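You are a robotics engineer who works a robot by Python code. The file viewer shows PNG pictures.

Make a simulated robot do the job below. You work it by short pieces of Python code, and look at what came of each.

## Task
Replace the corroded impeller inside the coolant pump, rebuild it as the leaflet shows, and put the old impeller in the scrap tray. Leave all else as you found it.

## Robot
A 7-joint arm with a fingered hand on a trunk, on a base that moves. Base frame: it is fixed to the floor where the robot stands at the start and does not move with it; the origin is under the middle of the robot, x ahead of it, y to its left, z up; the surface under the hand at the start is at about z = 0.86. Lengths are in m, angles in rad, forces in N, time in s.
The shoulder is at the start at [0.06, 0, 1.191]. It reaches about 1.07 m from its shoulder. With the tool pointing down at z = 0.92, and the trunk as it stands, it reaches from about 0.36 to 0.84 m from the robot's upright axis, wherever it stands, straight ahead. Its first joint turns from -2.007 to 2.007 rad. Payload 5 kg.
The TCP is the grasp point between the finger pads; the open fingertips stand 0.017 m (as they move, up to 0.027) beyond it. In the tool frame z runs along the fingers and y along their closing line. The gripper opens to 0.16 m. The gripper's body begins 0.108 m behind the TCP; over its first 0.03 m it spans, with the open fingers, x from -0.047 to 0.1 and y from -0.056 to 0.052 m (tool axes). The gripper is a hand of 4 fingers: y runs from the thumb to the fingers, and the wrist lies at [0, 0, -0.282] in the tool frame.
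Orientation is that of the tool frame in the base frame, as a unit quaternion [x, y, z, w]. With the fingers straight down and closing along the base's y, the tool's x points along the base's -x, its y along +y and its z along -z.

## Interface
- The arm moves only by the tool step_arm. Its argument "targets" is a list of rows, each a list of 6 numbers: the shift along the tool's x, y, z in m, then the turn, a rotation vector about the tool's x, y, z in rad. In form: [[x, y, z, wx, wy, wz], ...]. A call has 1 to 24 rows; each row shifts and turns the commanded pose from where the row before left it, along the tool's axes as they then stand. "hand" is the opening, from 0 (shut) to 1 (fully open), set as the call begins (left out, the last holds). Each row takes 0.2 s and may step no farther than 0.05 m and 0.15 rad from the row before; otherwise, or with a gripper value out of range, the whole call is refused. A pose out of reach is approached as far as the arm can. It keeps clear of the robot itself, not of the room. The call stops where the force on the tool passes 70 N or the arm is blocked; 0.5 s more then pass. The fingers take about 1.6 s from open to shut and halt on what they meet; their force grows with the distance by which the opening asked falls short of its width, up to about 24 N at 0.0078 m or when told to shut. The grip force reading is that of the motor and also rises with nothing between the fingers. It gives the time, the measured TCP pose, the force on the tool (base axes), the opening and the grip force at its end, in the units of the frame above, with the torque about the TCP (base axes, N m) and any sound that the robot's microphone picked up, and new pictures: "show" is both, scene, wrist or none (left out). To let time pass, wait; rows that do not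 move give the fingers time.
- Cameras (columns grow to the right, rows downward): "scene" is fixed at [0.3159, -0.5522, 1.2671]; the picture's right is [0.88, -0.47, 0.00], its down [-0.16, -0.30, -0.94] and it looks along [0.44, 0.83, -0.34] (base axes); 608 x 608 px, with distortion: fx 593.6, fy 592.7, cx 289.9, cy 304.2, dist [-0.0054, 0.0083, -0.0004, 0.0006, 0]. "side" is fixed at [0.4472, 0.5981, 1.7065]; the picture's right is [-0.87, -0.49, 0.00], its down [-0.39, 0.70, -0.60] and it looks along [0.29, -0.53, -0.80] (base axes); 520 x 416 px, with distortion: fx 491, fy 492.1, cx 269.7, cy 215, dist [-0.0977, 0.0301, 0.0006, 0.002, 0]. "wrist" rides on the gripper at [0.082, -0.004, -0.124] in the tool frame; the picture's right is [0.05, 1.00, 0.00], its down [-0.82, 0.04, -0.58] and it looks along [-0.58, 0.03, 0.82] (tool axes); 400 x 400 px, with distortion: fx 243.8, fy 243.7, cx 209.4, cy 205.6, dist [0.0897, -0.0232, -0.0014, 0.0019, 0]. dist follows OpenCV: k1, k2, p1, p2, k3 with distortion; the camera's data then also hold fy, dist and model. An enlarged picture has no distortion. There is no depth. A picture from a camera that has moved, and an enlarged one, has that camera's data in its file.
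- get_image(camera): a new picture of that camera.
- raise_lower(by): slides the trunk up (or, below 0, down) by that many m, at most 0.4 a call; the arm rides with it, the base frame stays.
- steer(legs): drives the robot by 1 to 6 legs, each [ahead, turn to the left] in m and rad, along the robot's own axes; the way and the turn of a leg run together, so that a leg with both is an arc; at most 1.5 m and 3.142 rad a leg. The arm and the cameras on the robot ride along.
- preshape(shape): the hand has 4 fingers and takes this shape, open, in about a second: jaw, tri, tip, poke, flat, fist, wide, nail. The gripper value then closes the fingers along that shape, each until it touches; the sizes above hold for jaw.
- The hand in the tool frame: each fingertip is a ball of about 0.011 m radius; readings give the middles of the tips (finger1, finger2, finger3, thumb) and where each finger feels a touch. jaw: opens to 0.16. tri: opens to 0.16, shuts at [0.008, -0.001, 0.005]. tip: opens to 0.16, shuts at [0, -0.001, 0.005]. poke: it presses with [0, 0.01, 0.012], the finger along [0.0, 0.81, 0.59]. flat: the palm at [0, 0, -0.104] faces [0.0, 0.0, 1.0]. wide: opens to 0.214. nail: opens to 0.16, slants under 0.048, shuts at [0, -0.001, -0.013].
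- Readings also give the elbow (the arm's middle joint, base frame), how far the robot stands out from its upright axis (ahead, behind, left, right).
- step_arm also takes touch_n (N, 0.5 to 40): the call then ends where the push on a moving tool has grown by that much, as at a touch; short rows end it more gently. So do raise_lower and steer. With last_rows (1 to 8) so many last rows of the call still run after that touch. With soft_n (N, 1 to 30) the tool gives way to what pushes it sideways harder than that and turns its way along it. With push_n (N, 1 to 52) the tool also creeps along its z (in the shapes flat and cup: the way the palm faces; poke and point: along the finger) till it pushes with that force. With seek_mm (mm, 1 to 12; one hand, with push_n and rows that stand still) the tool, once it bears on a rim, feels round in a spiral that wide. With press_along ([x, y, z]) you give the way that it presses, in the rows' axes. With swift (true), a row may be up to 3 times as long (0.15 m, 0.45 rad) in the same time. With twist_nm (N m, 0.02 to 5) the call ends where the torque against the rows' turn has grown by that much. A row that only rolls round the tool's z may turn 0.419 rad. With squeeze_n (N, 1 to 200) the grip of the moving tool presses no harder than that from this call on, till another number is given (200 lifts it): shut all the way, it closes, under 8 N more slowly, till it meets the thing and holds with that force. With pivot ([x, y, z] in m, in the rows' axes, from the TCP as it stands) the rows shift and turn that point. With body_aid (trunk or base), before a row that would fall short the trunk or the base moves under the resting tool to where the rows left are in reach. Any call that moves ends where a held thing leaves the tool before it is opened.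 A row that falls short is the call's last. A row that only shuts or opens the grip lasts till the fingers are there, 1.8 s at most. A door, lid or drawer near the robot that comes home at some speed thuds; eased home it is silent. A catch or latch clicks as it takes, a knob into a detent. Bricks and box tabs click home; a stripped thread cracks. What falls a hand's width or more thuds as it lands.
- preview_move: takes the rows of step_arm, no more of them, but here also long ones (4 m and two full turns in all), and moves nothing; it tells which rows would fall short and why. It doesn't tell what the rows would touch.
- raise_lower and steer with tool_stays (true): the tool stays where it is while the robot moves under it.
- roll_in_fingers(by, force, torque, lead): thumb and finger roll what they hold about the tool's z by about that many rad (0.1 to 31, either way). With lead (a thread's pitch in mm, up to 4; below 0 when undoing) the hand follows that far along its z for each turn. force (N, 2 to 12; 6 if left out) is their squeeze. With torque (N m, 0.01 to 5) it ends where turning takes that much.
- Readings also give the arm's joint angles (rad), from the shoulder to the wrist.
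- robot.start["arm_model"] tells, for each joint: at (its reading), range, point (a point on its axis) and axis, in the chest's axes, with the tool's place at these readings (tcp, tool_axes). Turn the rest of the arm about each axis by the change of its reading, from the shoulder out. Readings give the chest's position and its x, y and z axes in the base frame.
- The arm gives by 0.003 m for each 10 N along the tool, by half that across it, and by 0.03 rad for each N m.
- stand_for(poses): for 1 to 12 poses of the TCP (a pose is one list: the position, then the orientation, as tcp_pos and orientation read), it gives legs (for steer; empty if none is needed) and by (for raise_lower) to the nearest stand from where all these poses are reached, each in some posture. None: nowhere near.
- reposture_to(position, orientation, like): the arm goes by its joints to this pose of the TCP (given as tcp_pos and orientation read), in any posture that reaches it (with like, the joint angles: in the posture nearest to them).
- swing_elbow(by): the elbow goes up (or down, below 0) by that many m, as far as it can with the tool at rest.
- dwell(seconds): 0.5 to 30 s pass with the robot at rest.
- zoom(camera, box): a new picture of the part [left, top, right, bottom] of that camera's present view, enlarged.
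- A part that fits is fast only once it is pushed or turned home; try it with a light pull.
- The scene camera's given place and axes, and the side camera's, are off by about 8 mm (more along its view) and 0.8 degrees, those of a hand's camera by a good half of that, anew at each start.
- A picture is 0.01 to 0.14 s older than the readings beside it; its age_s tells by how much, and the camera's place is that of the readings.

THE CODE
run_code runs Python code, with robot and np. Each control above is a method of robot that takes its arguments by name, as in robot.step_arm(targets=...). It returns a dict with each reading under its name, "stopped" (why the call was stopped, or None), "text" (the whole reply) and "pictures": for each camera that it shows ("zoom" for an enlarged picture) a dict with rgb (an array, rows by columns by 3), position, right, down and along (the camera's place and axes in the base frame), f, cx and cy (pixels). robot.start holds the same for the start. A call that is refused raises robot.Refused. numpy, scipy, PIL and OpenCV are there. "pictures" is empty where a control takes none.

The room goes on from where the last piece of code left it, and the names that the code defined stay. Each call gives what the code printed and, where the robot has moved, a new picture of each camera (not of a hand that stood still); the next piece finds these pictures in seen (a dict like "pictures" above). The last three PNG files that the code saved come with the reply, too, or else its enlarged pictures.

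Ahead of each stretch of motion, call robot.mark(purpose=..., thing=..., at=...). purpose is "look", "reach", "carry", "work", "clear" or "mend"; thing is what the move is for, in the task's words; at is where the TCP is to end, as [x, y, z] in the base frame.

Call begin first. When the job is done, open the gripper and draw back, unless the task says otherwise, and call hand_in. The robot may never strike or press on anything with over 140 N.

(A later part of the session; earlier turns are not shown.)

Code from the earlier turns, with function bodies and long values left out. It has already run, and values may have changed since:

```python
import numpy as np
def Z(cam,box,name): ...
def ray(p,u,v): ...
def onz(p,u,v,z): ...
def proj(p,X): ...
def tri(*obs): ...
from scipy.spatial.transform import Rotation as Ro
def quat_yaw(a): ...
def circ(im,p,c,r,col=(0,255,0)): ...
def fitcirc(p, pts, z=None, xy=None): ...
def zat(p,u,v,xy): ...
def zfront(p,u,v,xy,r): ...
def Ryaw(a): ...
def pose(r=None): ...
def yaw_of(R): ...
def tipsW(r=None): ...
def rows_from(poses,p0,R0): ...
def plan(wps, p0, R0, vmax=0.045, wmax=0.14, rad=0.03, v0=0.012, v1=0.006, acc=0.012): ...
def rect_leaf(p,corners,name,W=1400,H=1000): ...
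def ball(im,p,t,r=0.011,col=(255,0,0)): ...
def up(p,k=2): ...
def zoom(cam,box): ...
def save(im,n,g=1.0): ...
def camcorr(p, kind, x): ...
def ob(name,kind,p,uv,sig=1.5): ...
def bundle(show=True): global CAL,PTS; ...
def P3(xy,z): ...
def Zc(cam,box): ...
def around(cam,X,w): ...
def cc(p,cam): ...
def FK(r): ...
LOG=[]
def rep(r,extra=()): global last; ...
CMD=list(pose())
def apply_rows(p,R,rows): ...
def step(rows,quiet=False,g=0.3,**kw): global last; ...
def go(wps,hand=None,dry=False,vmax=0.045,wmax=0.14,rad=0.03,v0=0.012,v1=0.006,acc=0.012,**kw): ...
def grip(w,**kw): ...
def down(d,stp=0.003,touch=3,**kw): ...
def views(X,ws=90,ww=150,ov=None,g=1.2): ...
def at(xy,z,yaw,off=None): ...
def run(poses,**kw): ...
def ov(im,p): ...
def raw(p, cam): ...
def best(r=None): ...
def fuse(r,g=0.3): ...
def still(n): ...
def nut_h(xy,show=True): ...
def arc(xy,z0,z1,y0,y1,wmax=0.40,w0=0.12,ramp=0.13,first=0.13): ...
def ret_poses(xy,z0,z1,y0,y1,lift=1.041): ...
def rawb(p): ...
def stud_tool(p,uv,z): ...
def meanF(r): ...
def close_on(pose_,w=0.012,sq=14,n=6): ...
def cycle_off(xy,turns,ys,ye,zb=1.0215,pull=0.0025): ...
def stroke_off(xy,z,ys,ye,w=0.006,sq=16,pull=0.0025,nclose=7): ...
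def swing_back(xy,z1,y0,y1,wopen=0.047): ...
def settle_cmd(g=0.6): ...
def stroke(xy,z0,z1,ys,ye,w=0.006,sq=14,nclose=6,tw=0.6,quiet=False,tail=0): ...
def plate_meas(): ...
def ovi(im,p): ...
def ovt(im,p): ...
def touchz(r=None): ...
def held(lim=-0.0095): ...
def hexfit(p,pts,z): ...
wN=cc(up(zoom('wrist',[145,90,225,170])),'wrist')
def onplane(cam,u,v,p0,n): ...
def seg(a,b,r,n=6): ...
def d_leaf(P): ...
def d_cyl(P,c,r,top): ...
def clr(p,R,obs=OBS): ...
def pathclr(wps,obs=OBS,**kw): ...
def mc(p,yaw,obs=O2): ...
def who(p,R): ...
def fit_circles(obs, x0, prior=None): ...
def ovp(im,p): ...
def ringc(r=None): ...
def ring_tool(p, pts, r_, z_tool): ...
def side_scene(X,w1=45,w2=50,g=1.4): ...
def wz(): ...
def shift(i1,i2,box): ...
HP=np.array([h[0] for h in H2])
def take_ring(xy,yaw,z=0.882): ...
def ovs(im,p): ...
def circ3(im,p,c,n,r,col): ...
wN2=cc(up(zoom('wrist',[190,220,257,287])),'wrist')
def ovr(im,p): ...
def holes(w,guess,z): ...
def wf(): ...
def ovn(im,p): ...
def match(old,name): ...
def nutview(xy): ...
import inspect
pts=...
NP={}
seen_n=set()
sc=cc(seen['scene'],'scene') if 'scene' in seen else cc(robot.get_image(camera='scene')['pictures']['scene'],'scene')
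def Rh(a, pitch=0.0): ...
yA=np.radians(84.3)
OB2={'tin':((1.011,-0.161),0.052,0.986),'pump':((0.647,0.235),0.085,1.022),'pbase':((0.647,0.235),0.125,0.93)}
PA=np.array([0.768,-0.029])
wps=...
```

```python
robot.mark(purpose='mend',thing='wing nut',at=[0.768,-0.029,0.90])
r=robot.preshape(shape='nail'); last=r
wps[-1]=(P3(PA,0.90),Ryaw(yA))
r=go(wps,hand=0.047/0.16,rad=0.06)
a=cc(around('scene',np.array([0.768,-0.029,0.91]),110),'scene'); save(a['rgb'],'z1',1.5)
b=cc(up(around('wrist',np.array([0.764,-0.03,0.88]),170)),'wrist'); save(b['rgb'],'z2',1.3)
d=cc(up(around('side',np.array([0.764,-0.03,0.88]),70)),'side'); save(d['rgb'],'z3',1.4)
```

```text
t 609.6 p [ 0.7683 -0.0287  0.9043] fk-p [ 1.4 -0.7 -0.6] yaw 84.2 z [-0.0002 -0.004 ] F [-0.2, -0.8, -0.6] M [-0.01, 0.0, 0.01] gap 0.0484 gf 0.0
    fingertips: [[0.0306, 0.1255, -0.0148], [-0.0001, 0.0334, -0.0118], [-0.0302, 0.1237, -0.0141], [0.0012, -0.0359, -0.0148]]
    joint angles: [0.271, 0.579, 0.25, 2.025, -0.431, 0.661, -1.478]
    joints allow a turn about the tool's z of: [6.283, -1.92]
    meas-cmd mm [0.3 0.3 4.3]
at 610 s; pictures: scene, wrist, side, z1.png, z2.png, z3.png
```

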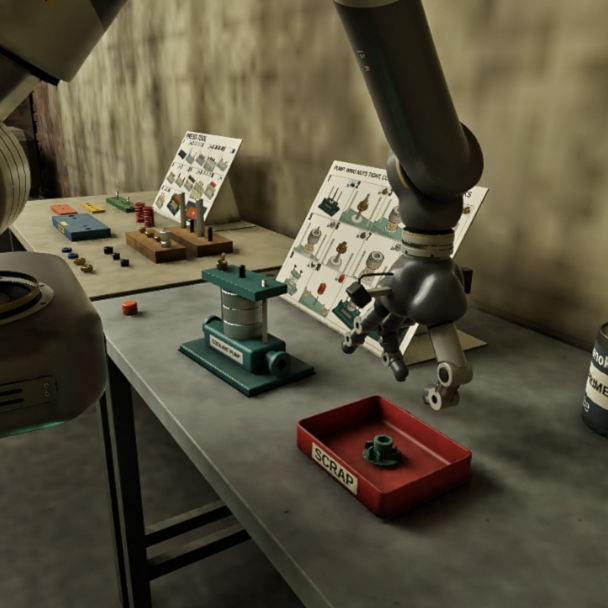

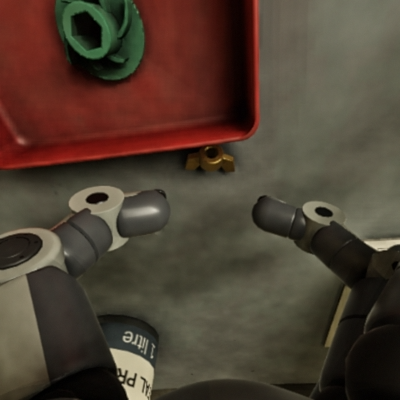

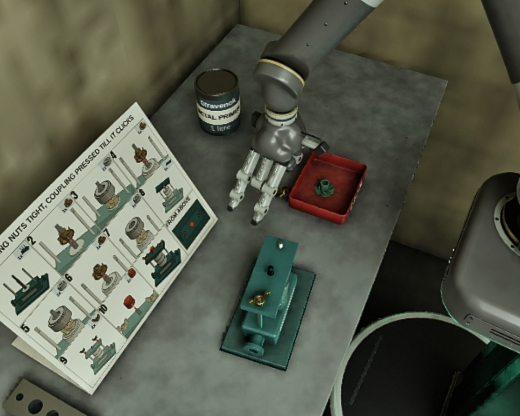

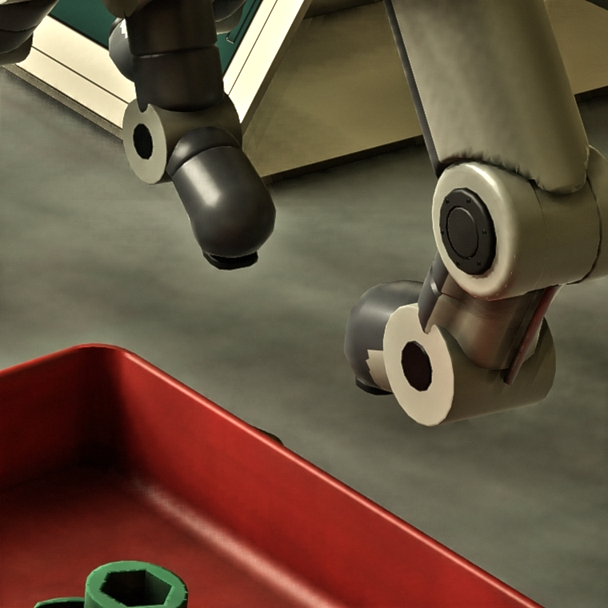

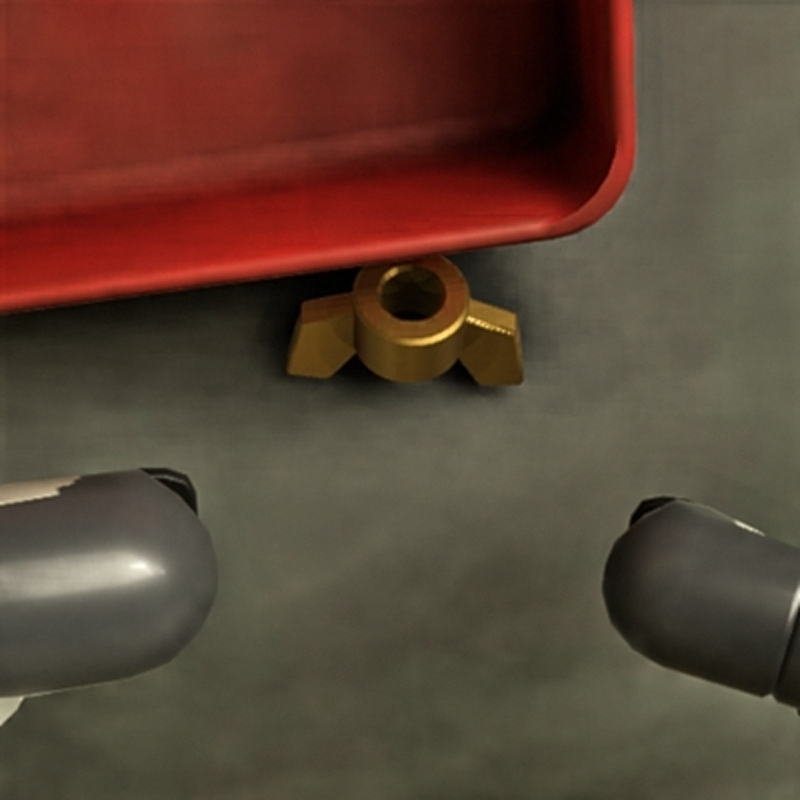

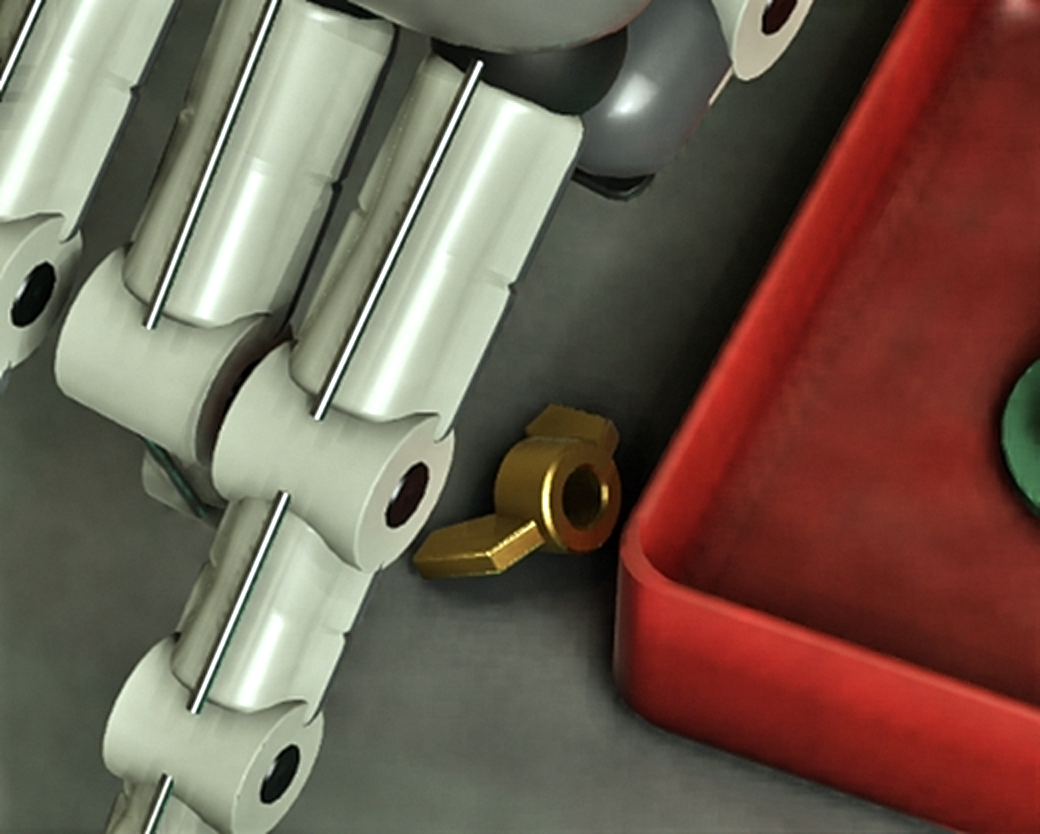

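```python
p,R=pose(last)
T=tipsW()
b1=cc(up(around('wrist',p+R.apply([0,0.029,-0.008]),62)),'wrist'); b2=cc(up(around('wrist',p+R.apply([0,-0.031,-0.008]),62)),'wrist')
save(np.hstack([b2['rgb'],b1['rgb']]),'z1',2.2)
a1=cc(around('scene',T[1]+[0,0,-0.003],36),'scene');a2=cc(around('scene',T[3]+[0,0,-0.003],36),'scene')
save(np.hstack([a1['rgb'],a2['rgb']]),'z2',2.5)
b3=cc(up(around('wrist',np.array([0.762,-0.03,0.868]),66)),'wrist'); save(b3['rgb'],'z3',1.6)
bW=b; dS=d
print(T, b1['f'],a1['f'])
```

```text
[[ 0.7506  0.0993  0.9186]
 [ 0.7718  0.0046  0.916 ]
 [ 0.8109  0.0913  0.9179]
 [ 0.7635 -0.0642  0.9192]] 3152.2 9023.0
at 610 s; pictures: z1.png, z2.png, z3.png
```

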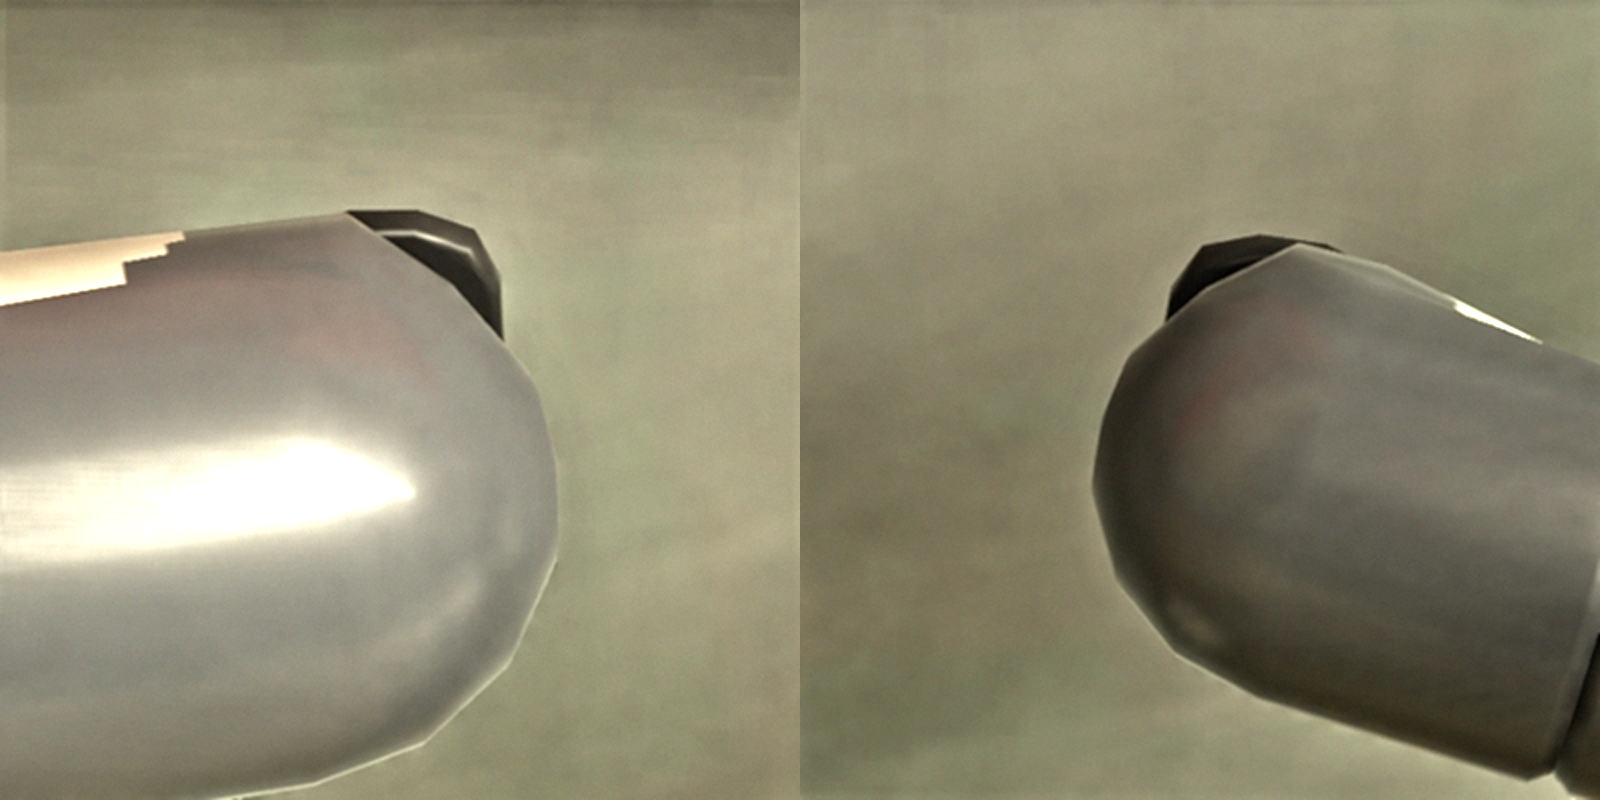

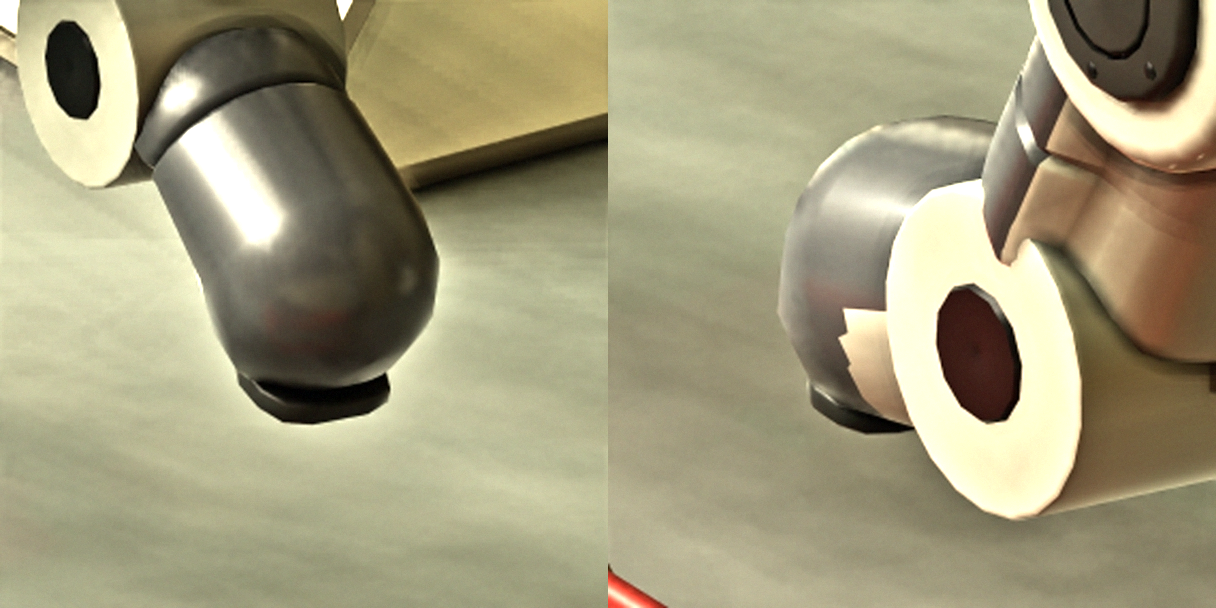

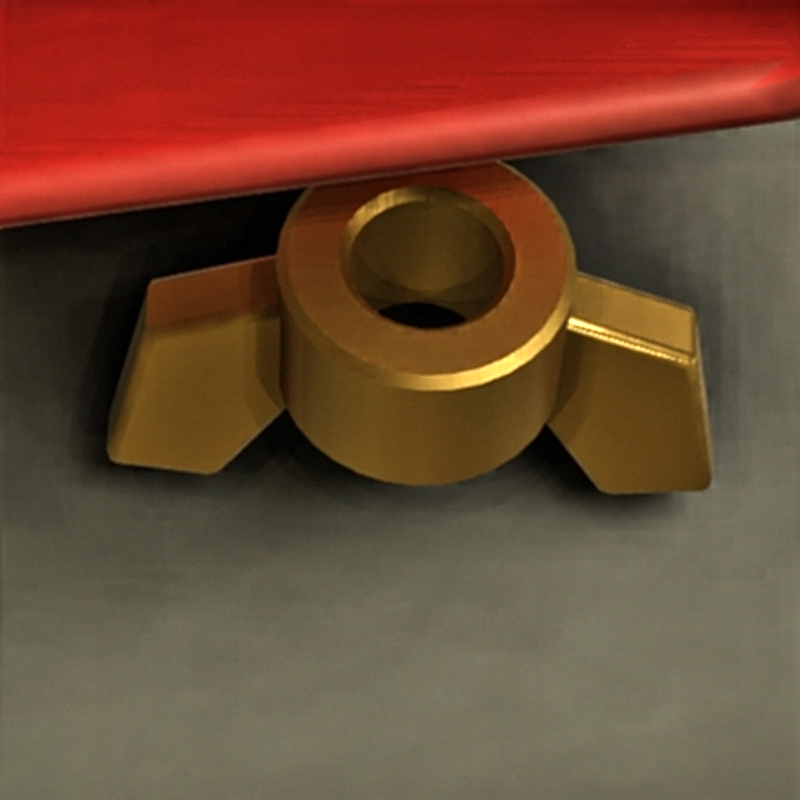

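```python
p,R=pose(last)
P_={'-UO':((108,458),(541,405),(560,532)),'+UO':((711,484),(246,238),(526,238)),'+LO':((695,360),(216,359),(386,348)),'-LO':((143,332),(469,503),(425,591)),'-IT':((215,474),(497,371),(561,478)),'+IT':((607,493),(301,257),(540,287))}
NQ={}
for k,(a,b_,c_) in P_.items():
    h={'UO':0.0043,'LO':0.0112,'IT':0.0034}[k[1:]]
    X=onz(b3,*a,0.8605+h); NQ[k]=X
    print(k,np.round(X,4),'tool',np.round(R.inv().apply(X-p)*1000,1),'tri',[np.round(x,4) for x in tri((b3,*a),(wN,*b_))])
for k in ('UO','LO','IT'):
    v=NQ['+'+k]-NQ['-'+k];print(k,np.round(np.linalg.norm(v)*1000,1),np.degrees(np.arctan2(v[1],v[0])).round(1),np.round((NQ['+'+k]+NQ['-'+k])/2,4))
for L in LOG:
    f=np.array(L['ft_force'])
    if L['finger_force']>3 and f[2]<-3.5: print(L['clock'],L['shape'],L['tcp_pos'],f,L['finger_gap'],L['finger_force'])
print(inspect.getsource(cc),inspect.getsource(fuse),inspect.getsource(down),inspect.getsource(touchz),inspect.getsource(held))
```

```text
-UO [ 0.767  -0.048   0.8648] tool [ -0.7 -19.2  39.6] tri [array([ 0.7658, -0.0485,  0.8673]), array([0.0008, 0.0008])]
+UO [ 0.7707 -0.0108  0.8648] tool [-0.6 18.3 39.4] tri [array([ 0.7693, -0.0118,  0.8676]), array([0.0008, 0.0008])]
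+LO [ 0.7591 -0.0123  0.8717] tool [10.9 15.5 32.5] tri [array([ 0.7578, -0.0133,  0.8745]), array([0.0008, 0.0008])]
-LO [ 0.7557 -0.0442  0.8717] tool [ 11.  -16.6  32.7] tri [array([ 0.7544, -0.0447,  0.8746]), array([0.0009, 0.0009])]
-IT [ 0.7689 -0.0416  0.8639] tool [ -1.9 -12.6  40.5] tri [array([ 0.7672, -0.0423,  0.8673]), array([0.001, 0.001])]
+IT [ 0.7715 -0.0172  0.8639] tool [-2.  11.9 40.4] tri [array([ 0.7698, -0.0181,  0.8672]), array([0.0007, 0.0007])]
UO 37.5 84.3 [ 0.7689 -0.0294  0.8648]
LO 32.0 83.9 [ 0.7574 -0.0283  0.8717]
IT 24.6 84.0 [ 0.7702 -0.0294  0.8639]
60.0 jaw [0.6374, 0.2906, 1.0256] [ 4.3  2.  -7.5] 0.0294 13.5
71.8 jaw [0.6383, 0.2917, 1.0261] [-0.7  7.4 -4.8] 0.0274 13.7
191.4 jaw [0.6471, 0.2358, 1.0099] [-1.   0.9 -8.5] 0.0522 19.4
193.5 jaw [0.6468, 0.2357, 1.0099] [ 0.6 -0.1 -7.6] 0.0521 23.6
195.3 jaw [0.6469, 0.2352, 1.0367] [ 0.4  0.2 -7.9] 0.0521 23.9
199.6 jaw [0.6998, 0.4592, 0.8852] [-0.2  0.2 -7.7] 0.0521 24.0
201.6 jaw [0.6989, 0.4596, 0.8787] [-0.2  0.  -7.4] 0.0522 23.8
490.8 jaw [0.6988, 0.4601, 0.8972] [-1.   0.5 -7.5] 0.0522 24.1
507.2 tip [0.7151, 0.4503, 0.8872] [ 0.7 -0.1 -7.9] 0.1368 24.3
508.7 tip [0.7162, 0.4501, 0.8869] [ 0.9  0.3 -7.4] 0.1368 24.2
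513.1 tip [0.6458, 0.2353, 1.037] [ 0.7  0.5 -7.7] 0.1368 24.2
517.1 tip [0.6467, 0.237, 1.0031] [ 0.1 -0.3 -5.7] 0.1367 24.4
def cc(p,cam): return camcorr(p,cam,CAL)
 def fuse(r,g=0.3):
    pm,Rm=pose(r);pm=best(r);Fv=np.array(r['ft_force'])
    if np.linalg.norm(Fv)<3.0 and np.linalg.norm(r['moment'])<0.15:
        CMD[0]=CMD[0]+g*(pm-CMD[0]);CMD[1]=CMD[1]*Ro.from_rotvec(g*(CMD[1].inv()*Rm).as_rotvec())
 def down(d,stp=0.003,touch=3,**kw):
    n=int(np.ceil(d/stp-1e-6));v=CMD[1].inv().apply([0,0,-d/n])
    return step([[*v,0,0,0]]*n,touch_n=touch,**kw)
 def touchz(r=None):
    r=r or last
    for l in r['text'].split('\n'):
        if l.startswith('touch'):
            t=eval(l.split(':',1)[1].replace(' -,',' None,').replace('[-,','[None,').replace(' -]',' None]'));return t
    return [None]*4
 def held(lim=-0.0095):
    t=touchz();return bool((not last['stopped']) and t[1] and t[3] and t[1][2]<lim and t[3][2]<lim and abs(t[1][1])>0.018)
at 610 s; pictures: none, as the robot has not moved
```

```python
p,R=pose(last)
wfull=cc(up(around('wrist',p+R.apply([0.01,-0.05,0.0]),220)),'wrist'); 
im=wfull['rgb'].copy()
for uv in [(0,312),(170,290),(350,265),(550,238)]:
    X=onz(bW,*uv,0.8895);print(np.round(X,4),np.round(R.inv().apply(X-p)*1000,1))
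save(im,'z1',1.4)
th=cc(around('scene',np.array([0.76,-0.085,0.92]),90),'scene'); save(th['rgb'],'z2',1.6)
d2=cc(up(around('side',np.array([0.75,-0.08,0.90]),90)),'side'); save(d2['rgb'],'z3',1.4)
```

```text
[ 0.7442 -0.0809  0.8895] [ 18.6 -54.3  15. ]
[ 0.7424 -0.0583  0.8895] [ 22.8 -32.   14.9]
[ 0.7402 -0.0349  0.8895] [27.3 -9.  14.8]
[ 0.738  -0.0097  0.8895] [32.1 15.9 14.7]
at 610 s; pictures: z1.png, z2.png, z3.png
```

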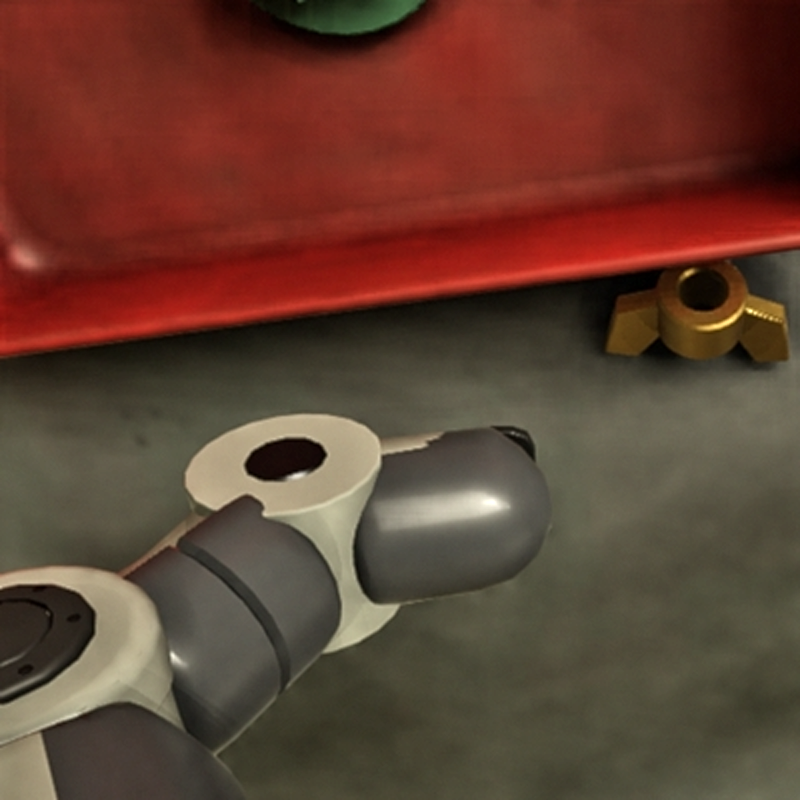

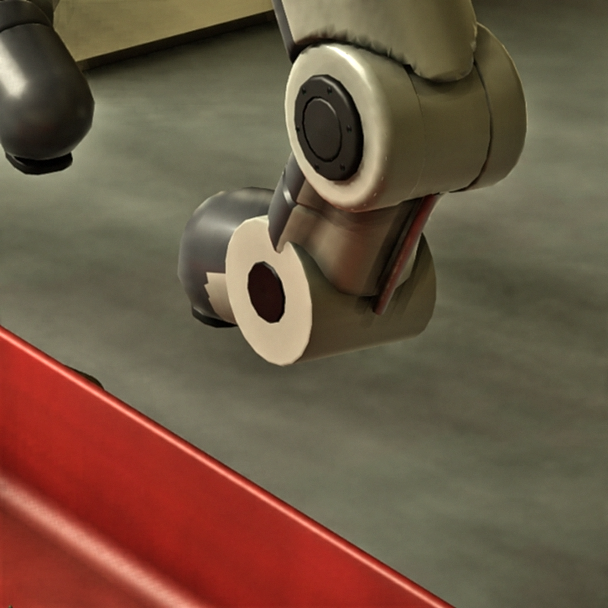

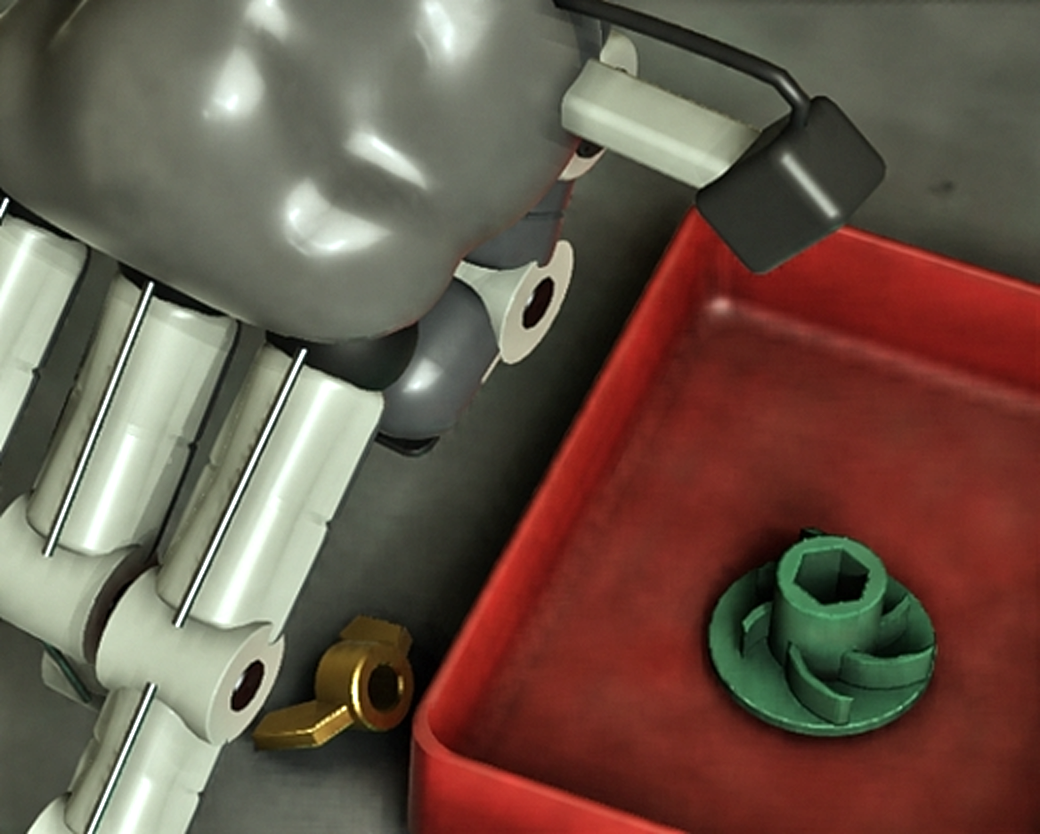

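```python
p,R=pose(last)
RA=Ryaw(yA+np.radians(0.8))*Ro.from_rotvec([-0.022,0,0])
tgt=(NQ['+UO']+NQ['-UO'])/2+R.apply([0.0007,0.0002,0])
CMD[0],CMD[1]=p.copy(),R
robot.mark(purpose='mend',thing='wing nut',at=[float(tgt[0]),float(tgt[1]),0.860])
r=go([(P3(tgt,0.885),RA),(P3(tgt,0.866),RA)],vmax=0.02,v1=0.004,rad=0.005,g=0.0)
b4=cc(up(around('wrist',P3(tgt,0.868),130)),'wrist'); save(b4['rgb'],'z1',1.6)
d2=cc(up(around('side',np.array([0.76,-0.04,0.88]),70)),'side'); save(d2['rgb'],'z2',1.4)
print(tgt)
```

```text
t 610.7 p [ 0.7695 -0.0304  0.8628] fk-p [ 0.8 -0.6  1.1] yaw 85.6 z [0.0008 0.022 ] F [-0.4, 0.0, 0.4] M [0.03, -0.01, 0.0] gap 0.0484 gf 0.1
    fingertips: [[0.0306, 0.1255, -0.0148], [-0.0001, 0.0334, -0.0118], [-0.0302, 0.1237, -0.0141], [0.0012, -0.0359, -0.0148]]
    joint angles: [0.288, 0.668, 0.248, 2.016, -0.426, 0.569, -1.482]
    joints allow a turn about the tool's z of: [6.109, -1.92]
    meas-cmd mm [ 1.3 -1.3 -3.2]
[ 0.7682 -0.0291  0.8648]
at 611 s; pictures: scene, wrist, side, z1.png, z2.png
```

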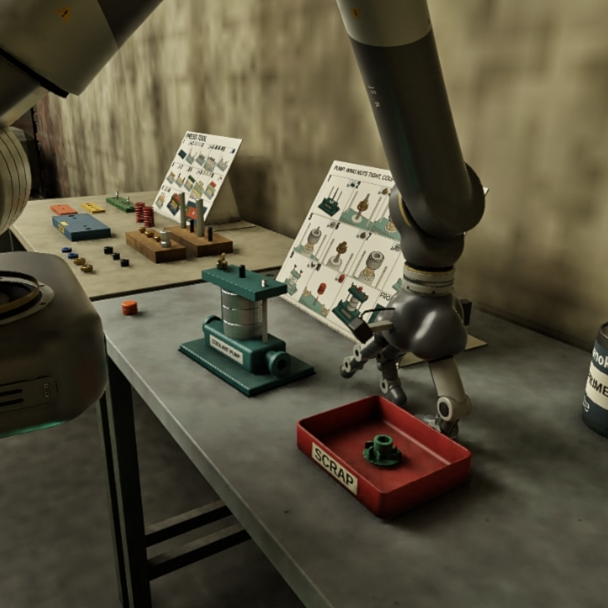

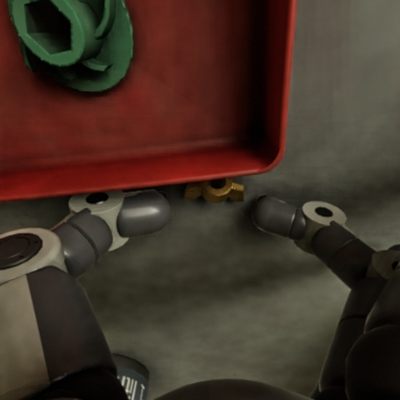

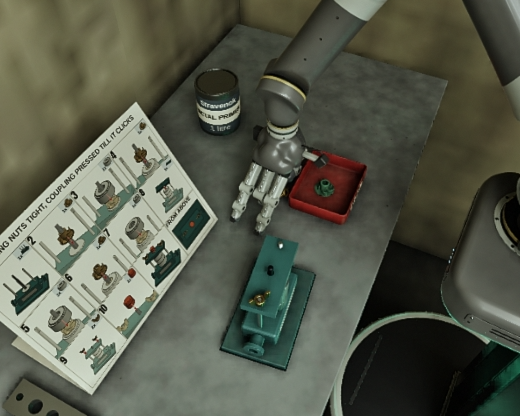

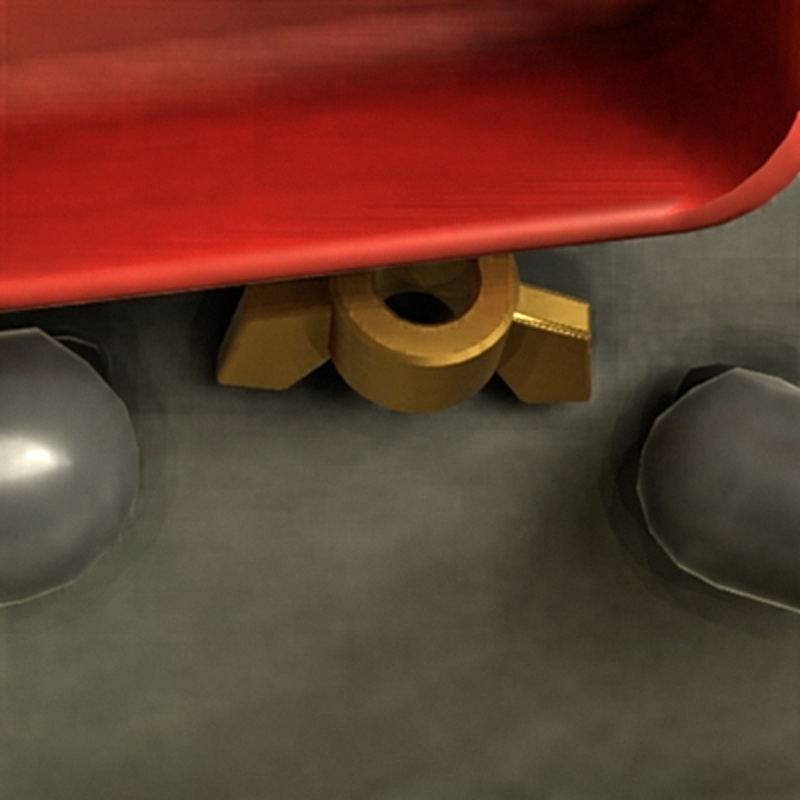

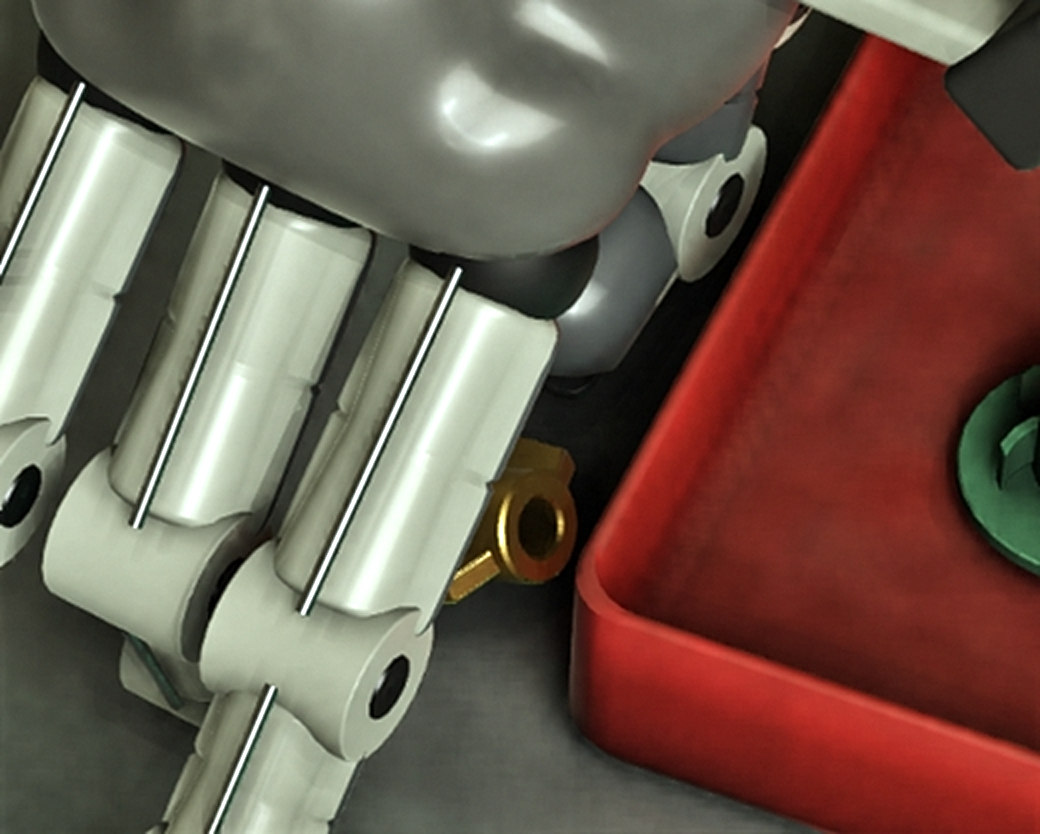

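```python
p,R=pose(last)
def tl(X): return np.round(R.inv().apply(X-p)*1000,1)
for z in (0.863,0.8648,0.8665):
    A_=onz(b4,218,381,z);B_=onz(b4,590,400,z);print(z,tl(A_),tl(B_),np.linalg.norm(A_-B_).round(4))
    A_=onz(b4,240,309,z+0.0069);B_=onz(b4,589,332,z+0.0069);print('  LO',tl(A_),tl(B_),np.linalg.norm(A_-B_).round(4))
for uv in [(0,312),(300,277),(600,243)]:
    print([tl(onz(b4,*uv,z)) for z in (0.8895,0.893)])
im=b4['rgb'].copy()
T=tipsW(); ball(im,b4,T[1],0.0105); ball(im,b4,T[3],0.0125)
save(im,'z1',1.6); print(best())
```

```text
0.863 [ -0.  -17.4  -0.6] [-1.2 20.7  0.3] 0.0381
  LO [ 12.7 -14.6  -7.4] [11.2 18.2 -6.7] 0.0329
0.8648 [  1.2 -17.2  -2.4] [ 0.1 20.4 -1.6] 0.0376
  LO [ 13.7 -14.4  -9.2] [12.3 17.9 -8.5] 0.0324
0.8665 [  2.3 -17.1  -4.1] [ 1.2 20.  -3.3] 0.0371
  LO [ 14.8 -14.3 -10.9] [ 13.4  17.6 -10.2] 0.0319
[array([ 23.5, -31.6, -27.4]), array([ 25.7, -30.7, -30.9])]
[array([ 27.4,  -8.5, -26.9]), array([ 29.4,  -8.3, -30.4])]
[array([ 31.2,  14.3, -26.4]), array([ 33. ,  13.6, -29.9])]
[ 0.7696 -0.0307  0.8631]
at 611 s; pictures: z1.png
```

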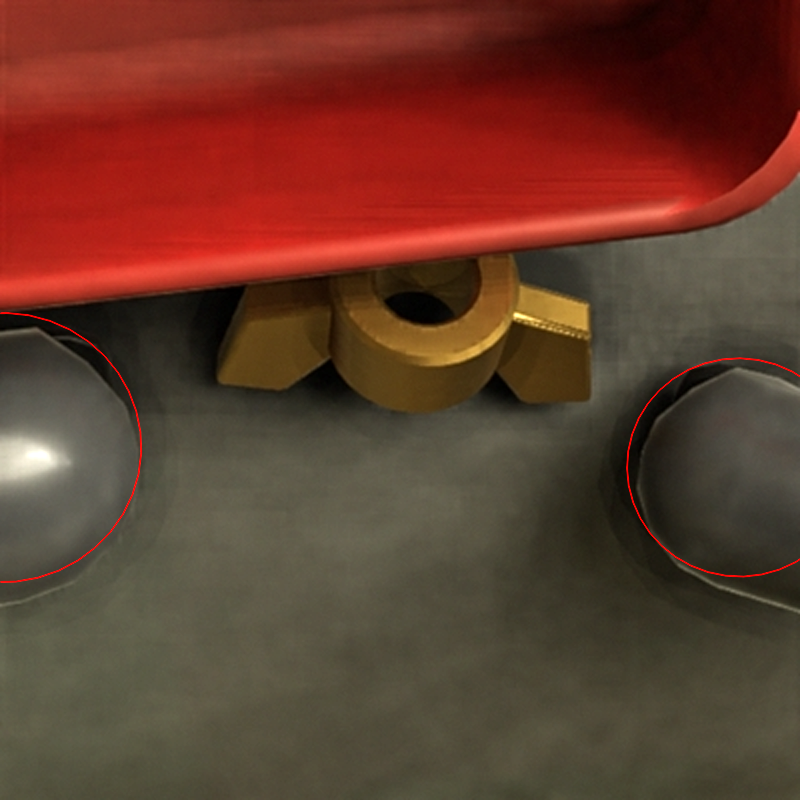

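```python
r=step([[0.0019,0.0018,0.0008,0,0,0],[0,0,0.0015,0,0,0],[0,0,0.001,0,0,0],[0,0,0.001,0,0,0],[0,0,0.001,0,0,0]],touch_n=2.5,g=0)
print(touchz())
b5=cc(up(around('wrist',P3(tgt,0.868),130)),'wrist'); save(b5['rgb'],'z1',1.6)
```

```text
t 612.0 p [ 0.767  -0.0281  0.8599] fk-p [ 0.7  0.1 -0.7] yaw 85.6 z [0.0028 0.0199] F [-0.4, -0.5, 2.1] M [-0.07, 0.04, -0.04] gap 0.0484 gf 0.0
    fingertips: [[0.0306, 0.1255, -0.0148], [-0.0001, 0.0334, -0.0118], [-0.0302, 0.1237, -0.0141], [0.0012, -0.0359, -0.0148]]
    touch: [-, -, -, [0.0, -0.0357, -0.0023]]
    joint angles: [0.276, 0.674, 0.241, 2.023, -0.426, 0.553, -1.464]
    joints allow a turn about the tool's z of: [5.934, -1.92]
    meas-cmd mm [ 0.5 -1.  -0.8]
[None, None, None, [0.0, -0.0357, -0.0023]]
at 612 s; pictures: scene, wrist, side, z1.png
```

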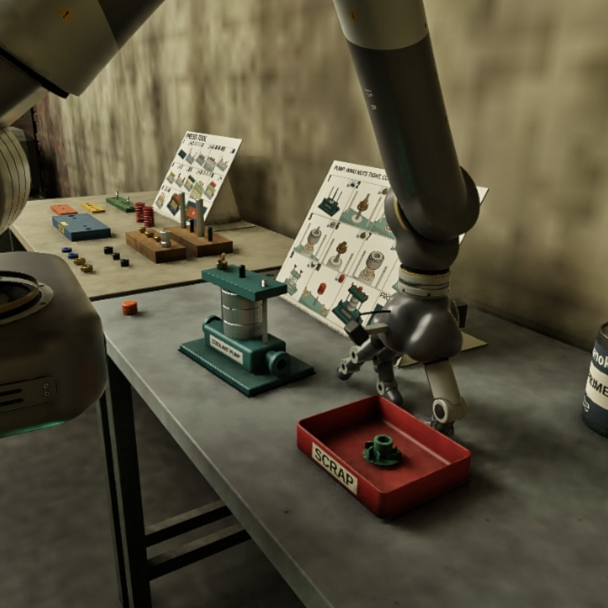

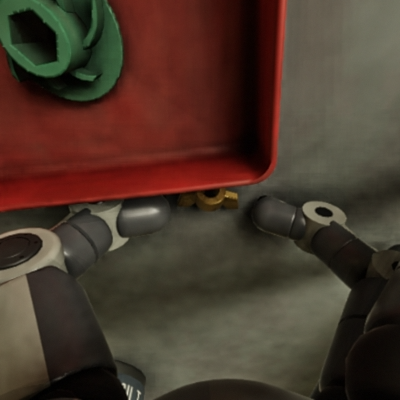

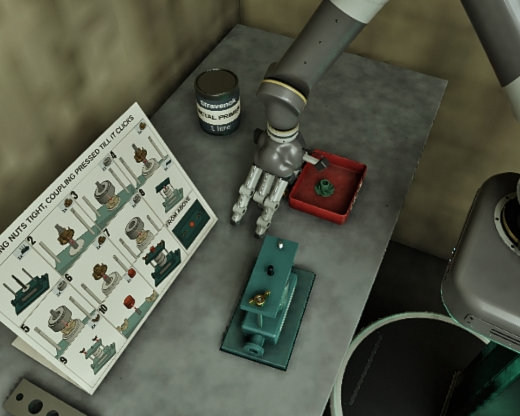

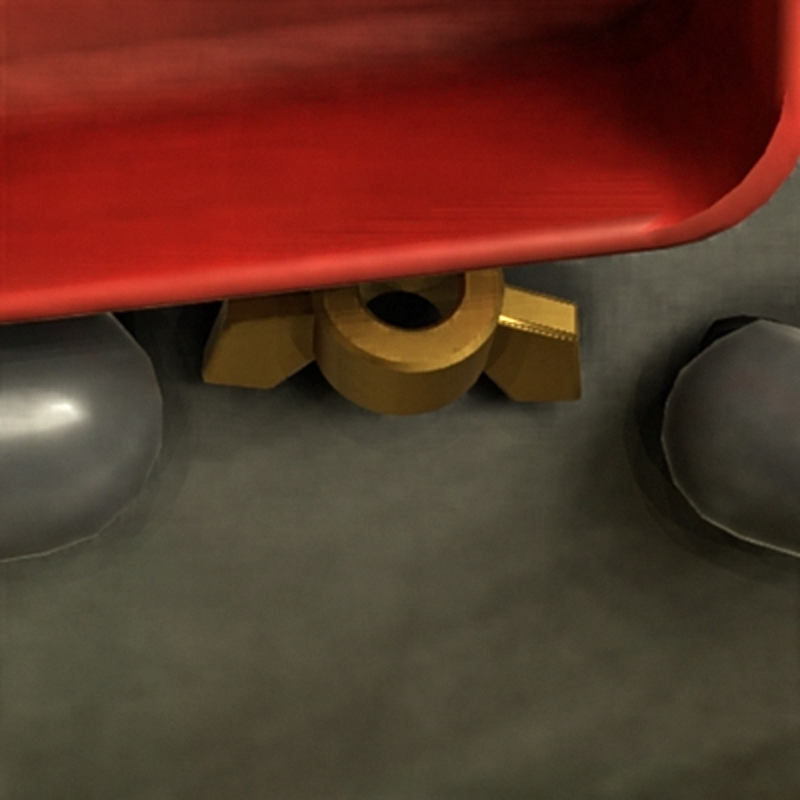

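```python
r=step([[-0.001,-0.0014,0.0002,0.008,0,0]],g=0)
r=step(still(6),hand=0.021/0.16,squeeze_n=9,push_n=3,g=0)
b6=cc(up(around('wrist',P3(tgt,0.868),130)),'wrist'); save(b6['rgb'],'z1',1.8)
d2=cc(up(around('side',np.array([0.765,-0.03,0.87]),60)),'side'); save(d2['rgb'],'z2',1.5)
```

```text
t 612.6 p [ 0.7678 -0.0281  0.8585] fk-p [0.6 0.3 1. ] yaw 85.5 z [0.0007 0.018 ] F [-0.4, -0.6, 3.6] M [-0.09, 0.03, -0.03] gap 0.0484 gf 0.1
    fingertips: [[0.0306, 0.1255, -0.0148], [-0.0001, 0.0334, -0.0118], [-0.0302, 0.1237, -0.0141], [0.0012, -0.0359, -0.0148]]
    touch: [-, -, -, [0.0002, -0.0365, -0.0021]]
    joint angles: [0.272, 0.674, 0.239, 2.021, -0.429, 0.555, -1.461]
    joints allow a turn about the tool's z of: [5.934, -1.92]
    meas-cmd mm [ 0.4  0.4 -2. ]
t 614.2 p [ 0.7674 -0.0257  0.8597] fk-p [ 2.1 -0.7  0.6] yaw 85.4 z [0.0032 0.0299] F [0.2, 1.3, 3.7] M [0.46, -0.03, 0.04] gap 0.0311 gf 4.7
    mean force: [0.15, 0.39, 3.28]
    fingertips: [[0.03, 0.1152, -0.0069], [-0.0006, 0.0258, -0.0124], [-0.0304, 0.1142, -0.0065], [0.0005, -0.0276, -0.0146]]
    touch: [[0.0296, 0.1141, 0.0017], [0.0012, 0.0187, -0.0044], [-0.0305, 0.1143, 0.0016], [0.0004, -0.0185, -0.0037]]
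    joint angles: [0.286, 0.674, 0.251, 2.021, -0.421, 0.552, -1.471]
    joints allow a turn about the tool's z of: [5.934, -1.92]
    meas-cmd mm [0. 0. 0.]
at 614 s; pictures: scene, wrist, side, z1.png, z2.png
```

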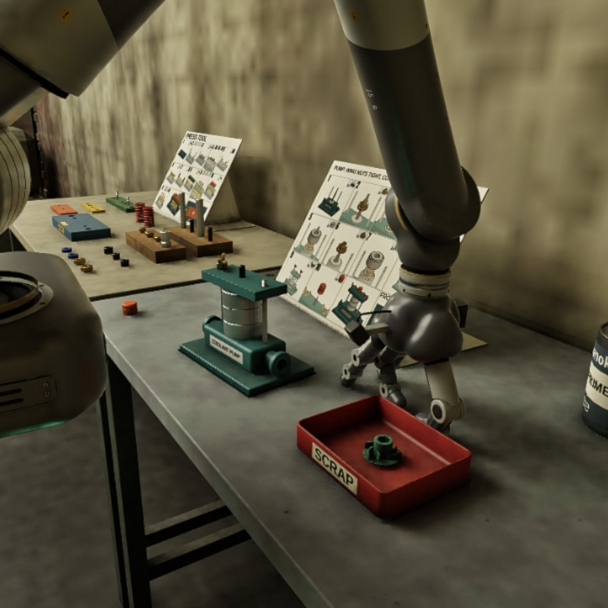

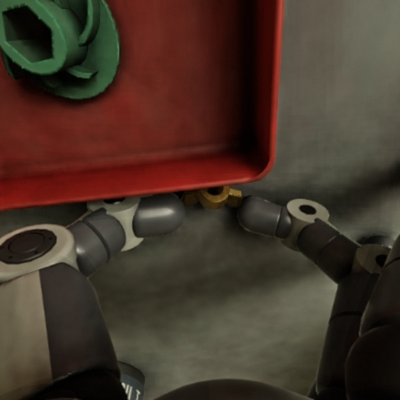

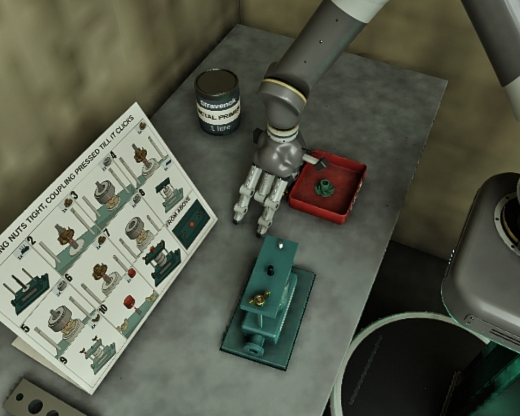

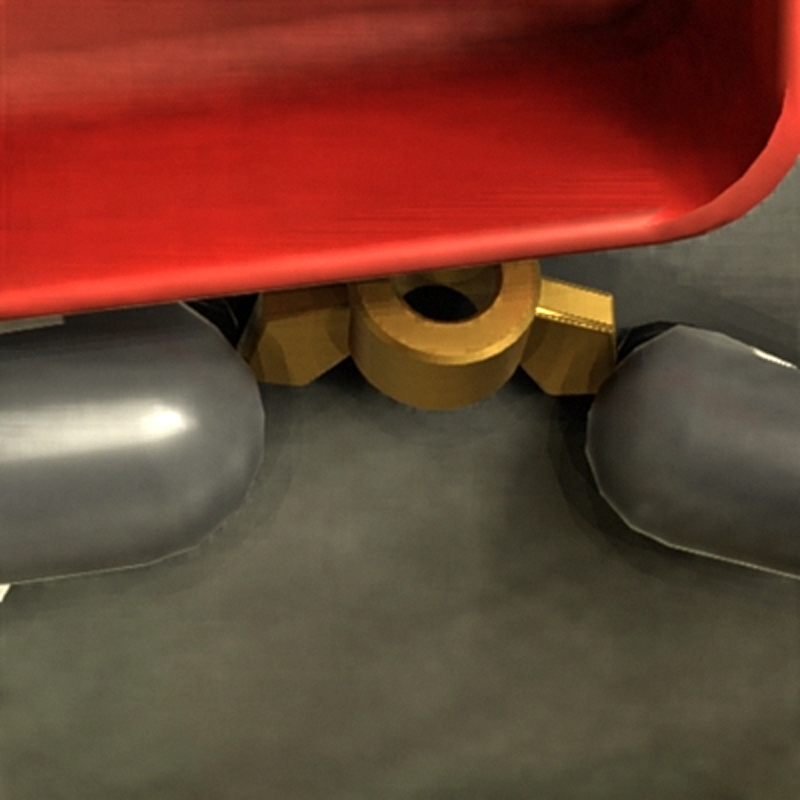

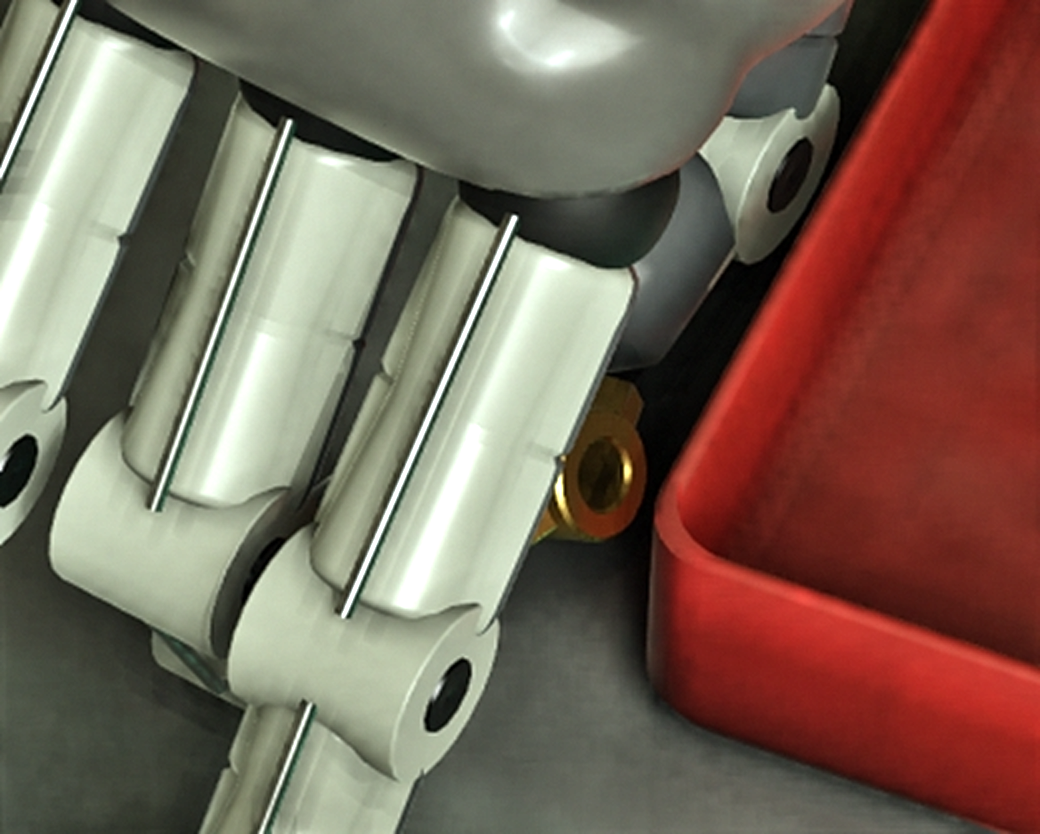

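```python
p0=CMD[0].copy()
robot.mark(purpose='mend',thing='wing nut',at=[float(p0[0])+0.003,float(p0[1]),0.877])
r=run([(p0+[0,0,0.002],CMD[1]),(p0+[0.0005,0,0.006],CMD[1]),(p0+[0.0015,0,0.012],CMD[1]),(p0+[0.003,0,0.017],CMD[1])],g=0.3)
p,R=pose(last)
b7=cc(up(around('wrist',p+R.apply([0.005,0,-0.004]),110)),'wrist'); save(b7['rgb'],'z1',1.8)
d2=cc(up(around('side',p+R.apply([0.005,0,-0.004]),60)),'side'); save(d2['rgb'],'z2',1.5)
a2=cc(around('scene',p+R.apply([0.005,0,-0.004]),70),'scene'); save(a2['rgb'],'z3',1.8)
```

```text
t 615.5 p [ 0.7714 -0.0274  0.8754] fk-p [ 0.6  0.5 -0.3] yaw 85.5 z [0.0005 0.014 ] F [0.3, 0.3, -1.3] M [0.0, -0.01, 0.03] gap 0.0289 gf 8.9
    fingertips: [[0.0301, 0.0975, 0.0027], [0.0001, 0.0259, -0.0109], [-0.0297, 0.0971, 0.0027], [-0.0003, -0.027, -0.0135]]
    touch: [-, [0.0015, 0.0193, -0.0015], -, [0.0003, -0.0186, -0.0031]]
    joint angles: [0.276, 0.644, 0.25, 2.016, -0.429, 0.595, -1.477]
    joints allow a turn about the tool's z of: [6.283, -1.92]
    meas-cmd mm [ 1.  -1.7 -1.3]
at 615 s; pictures: scene, wrist, side, z1.png, z2.png, z3.png
```

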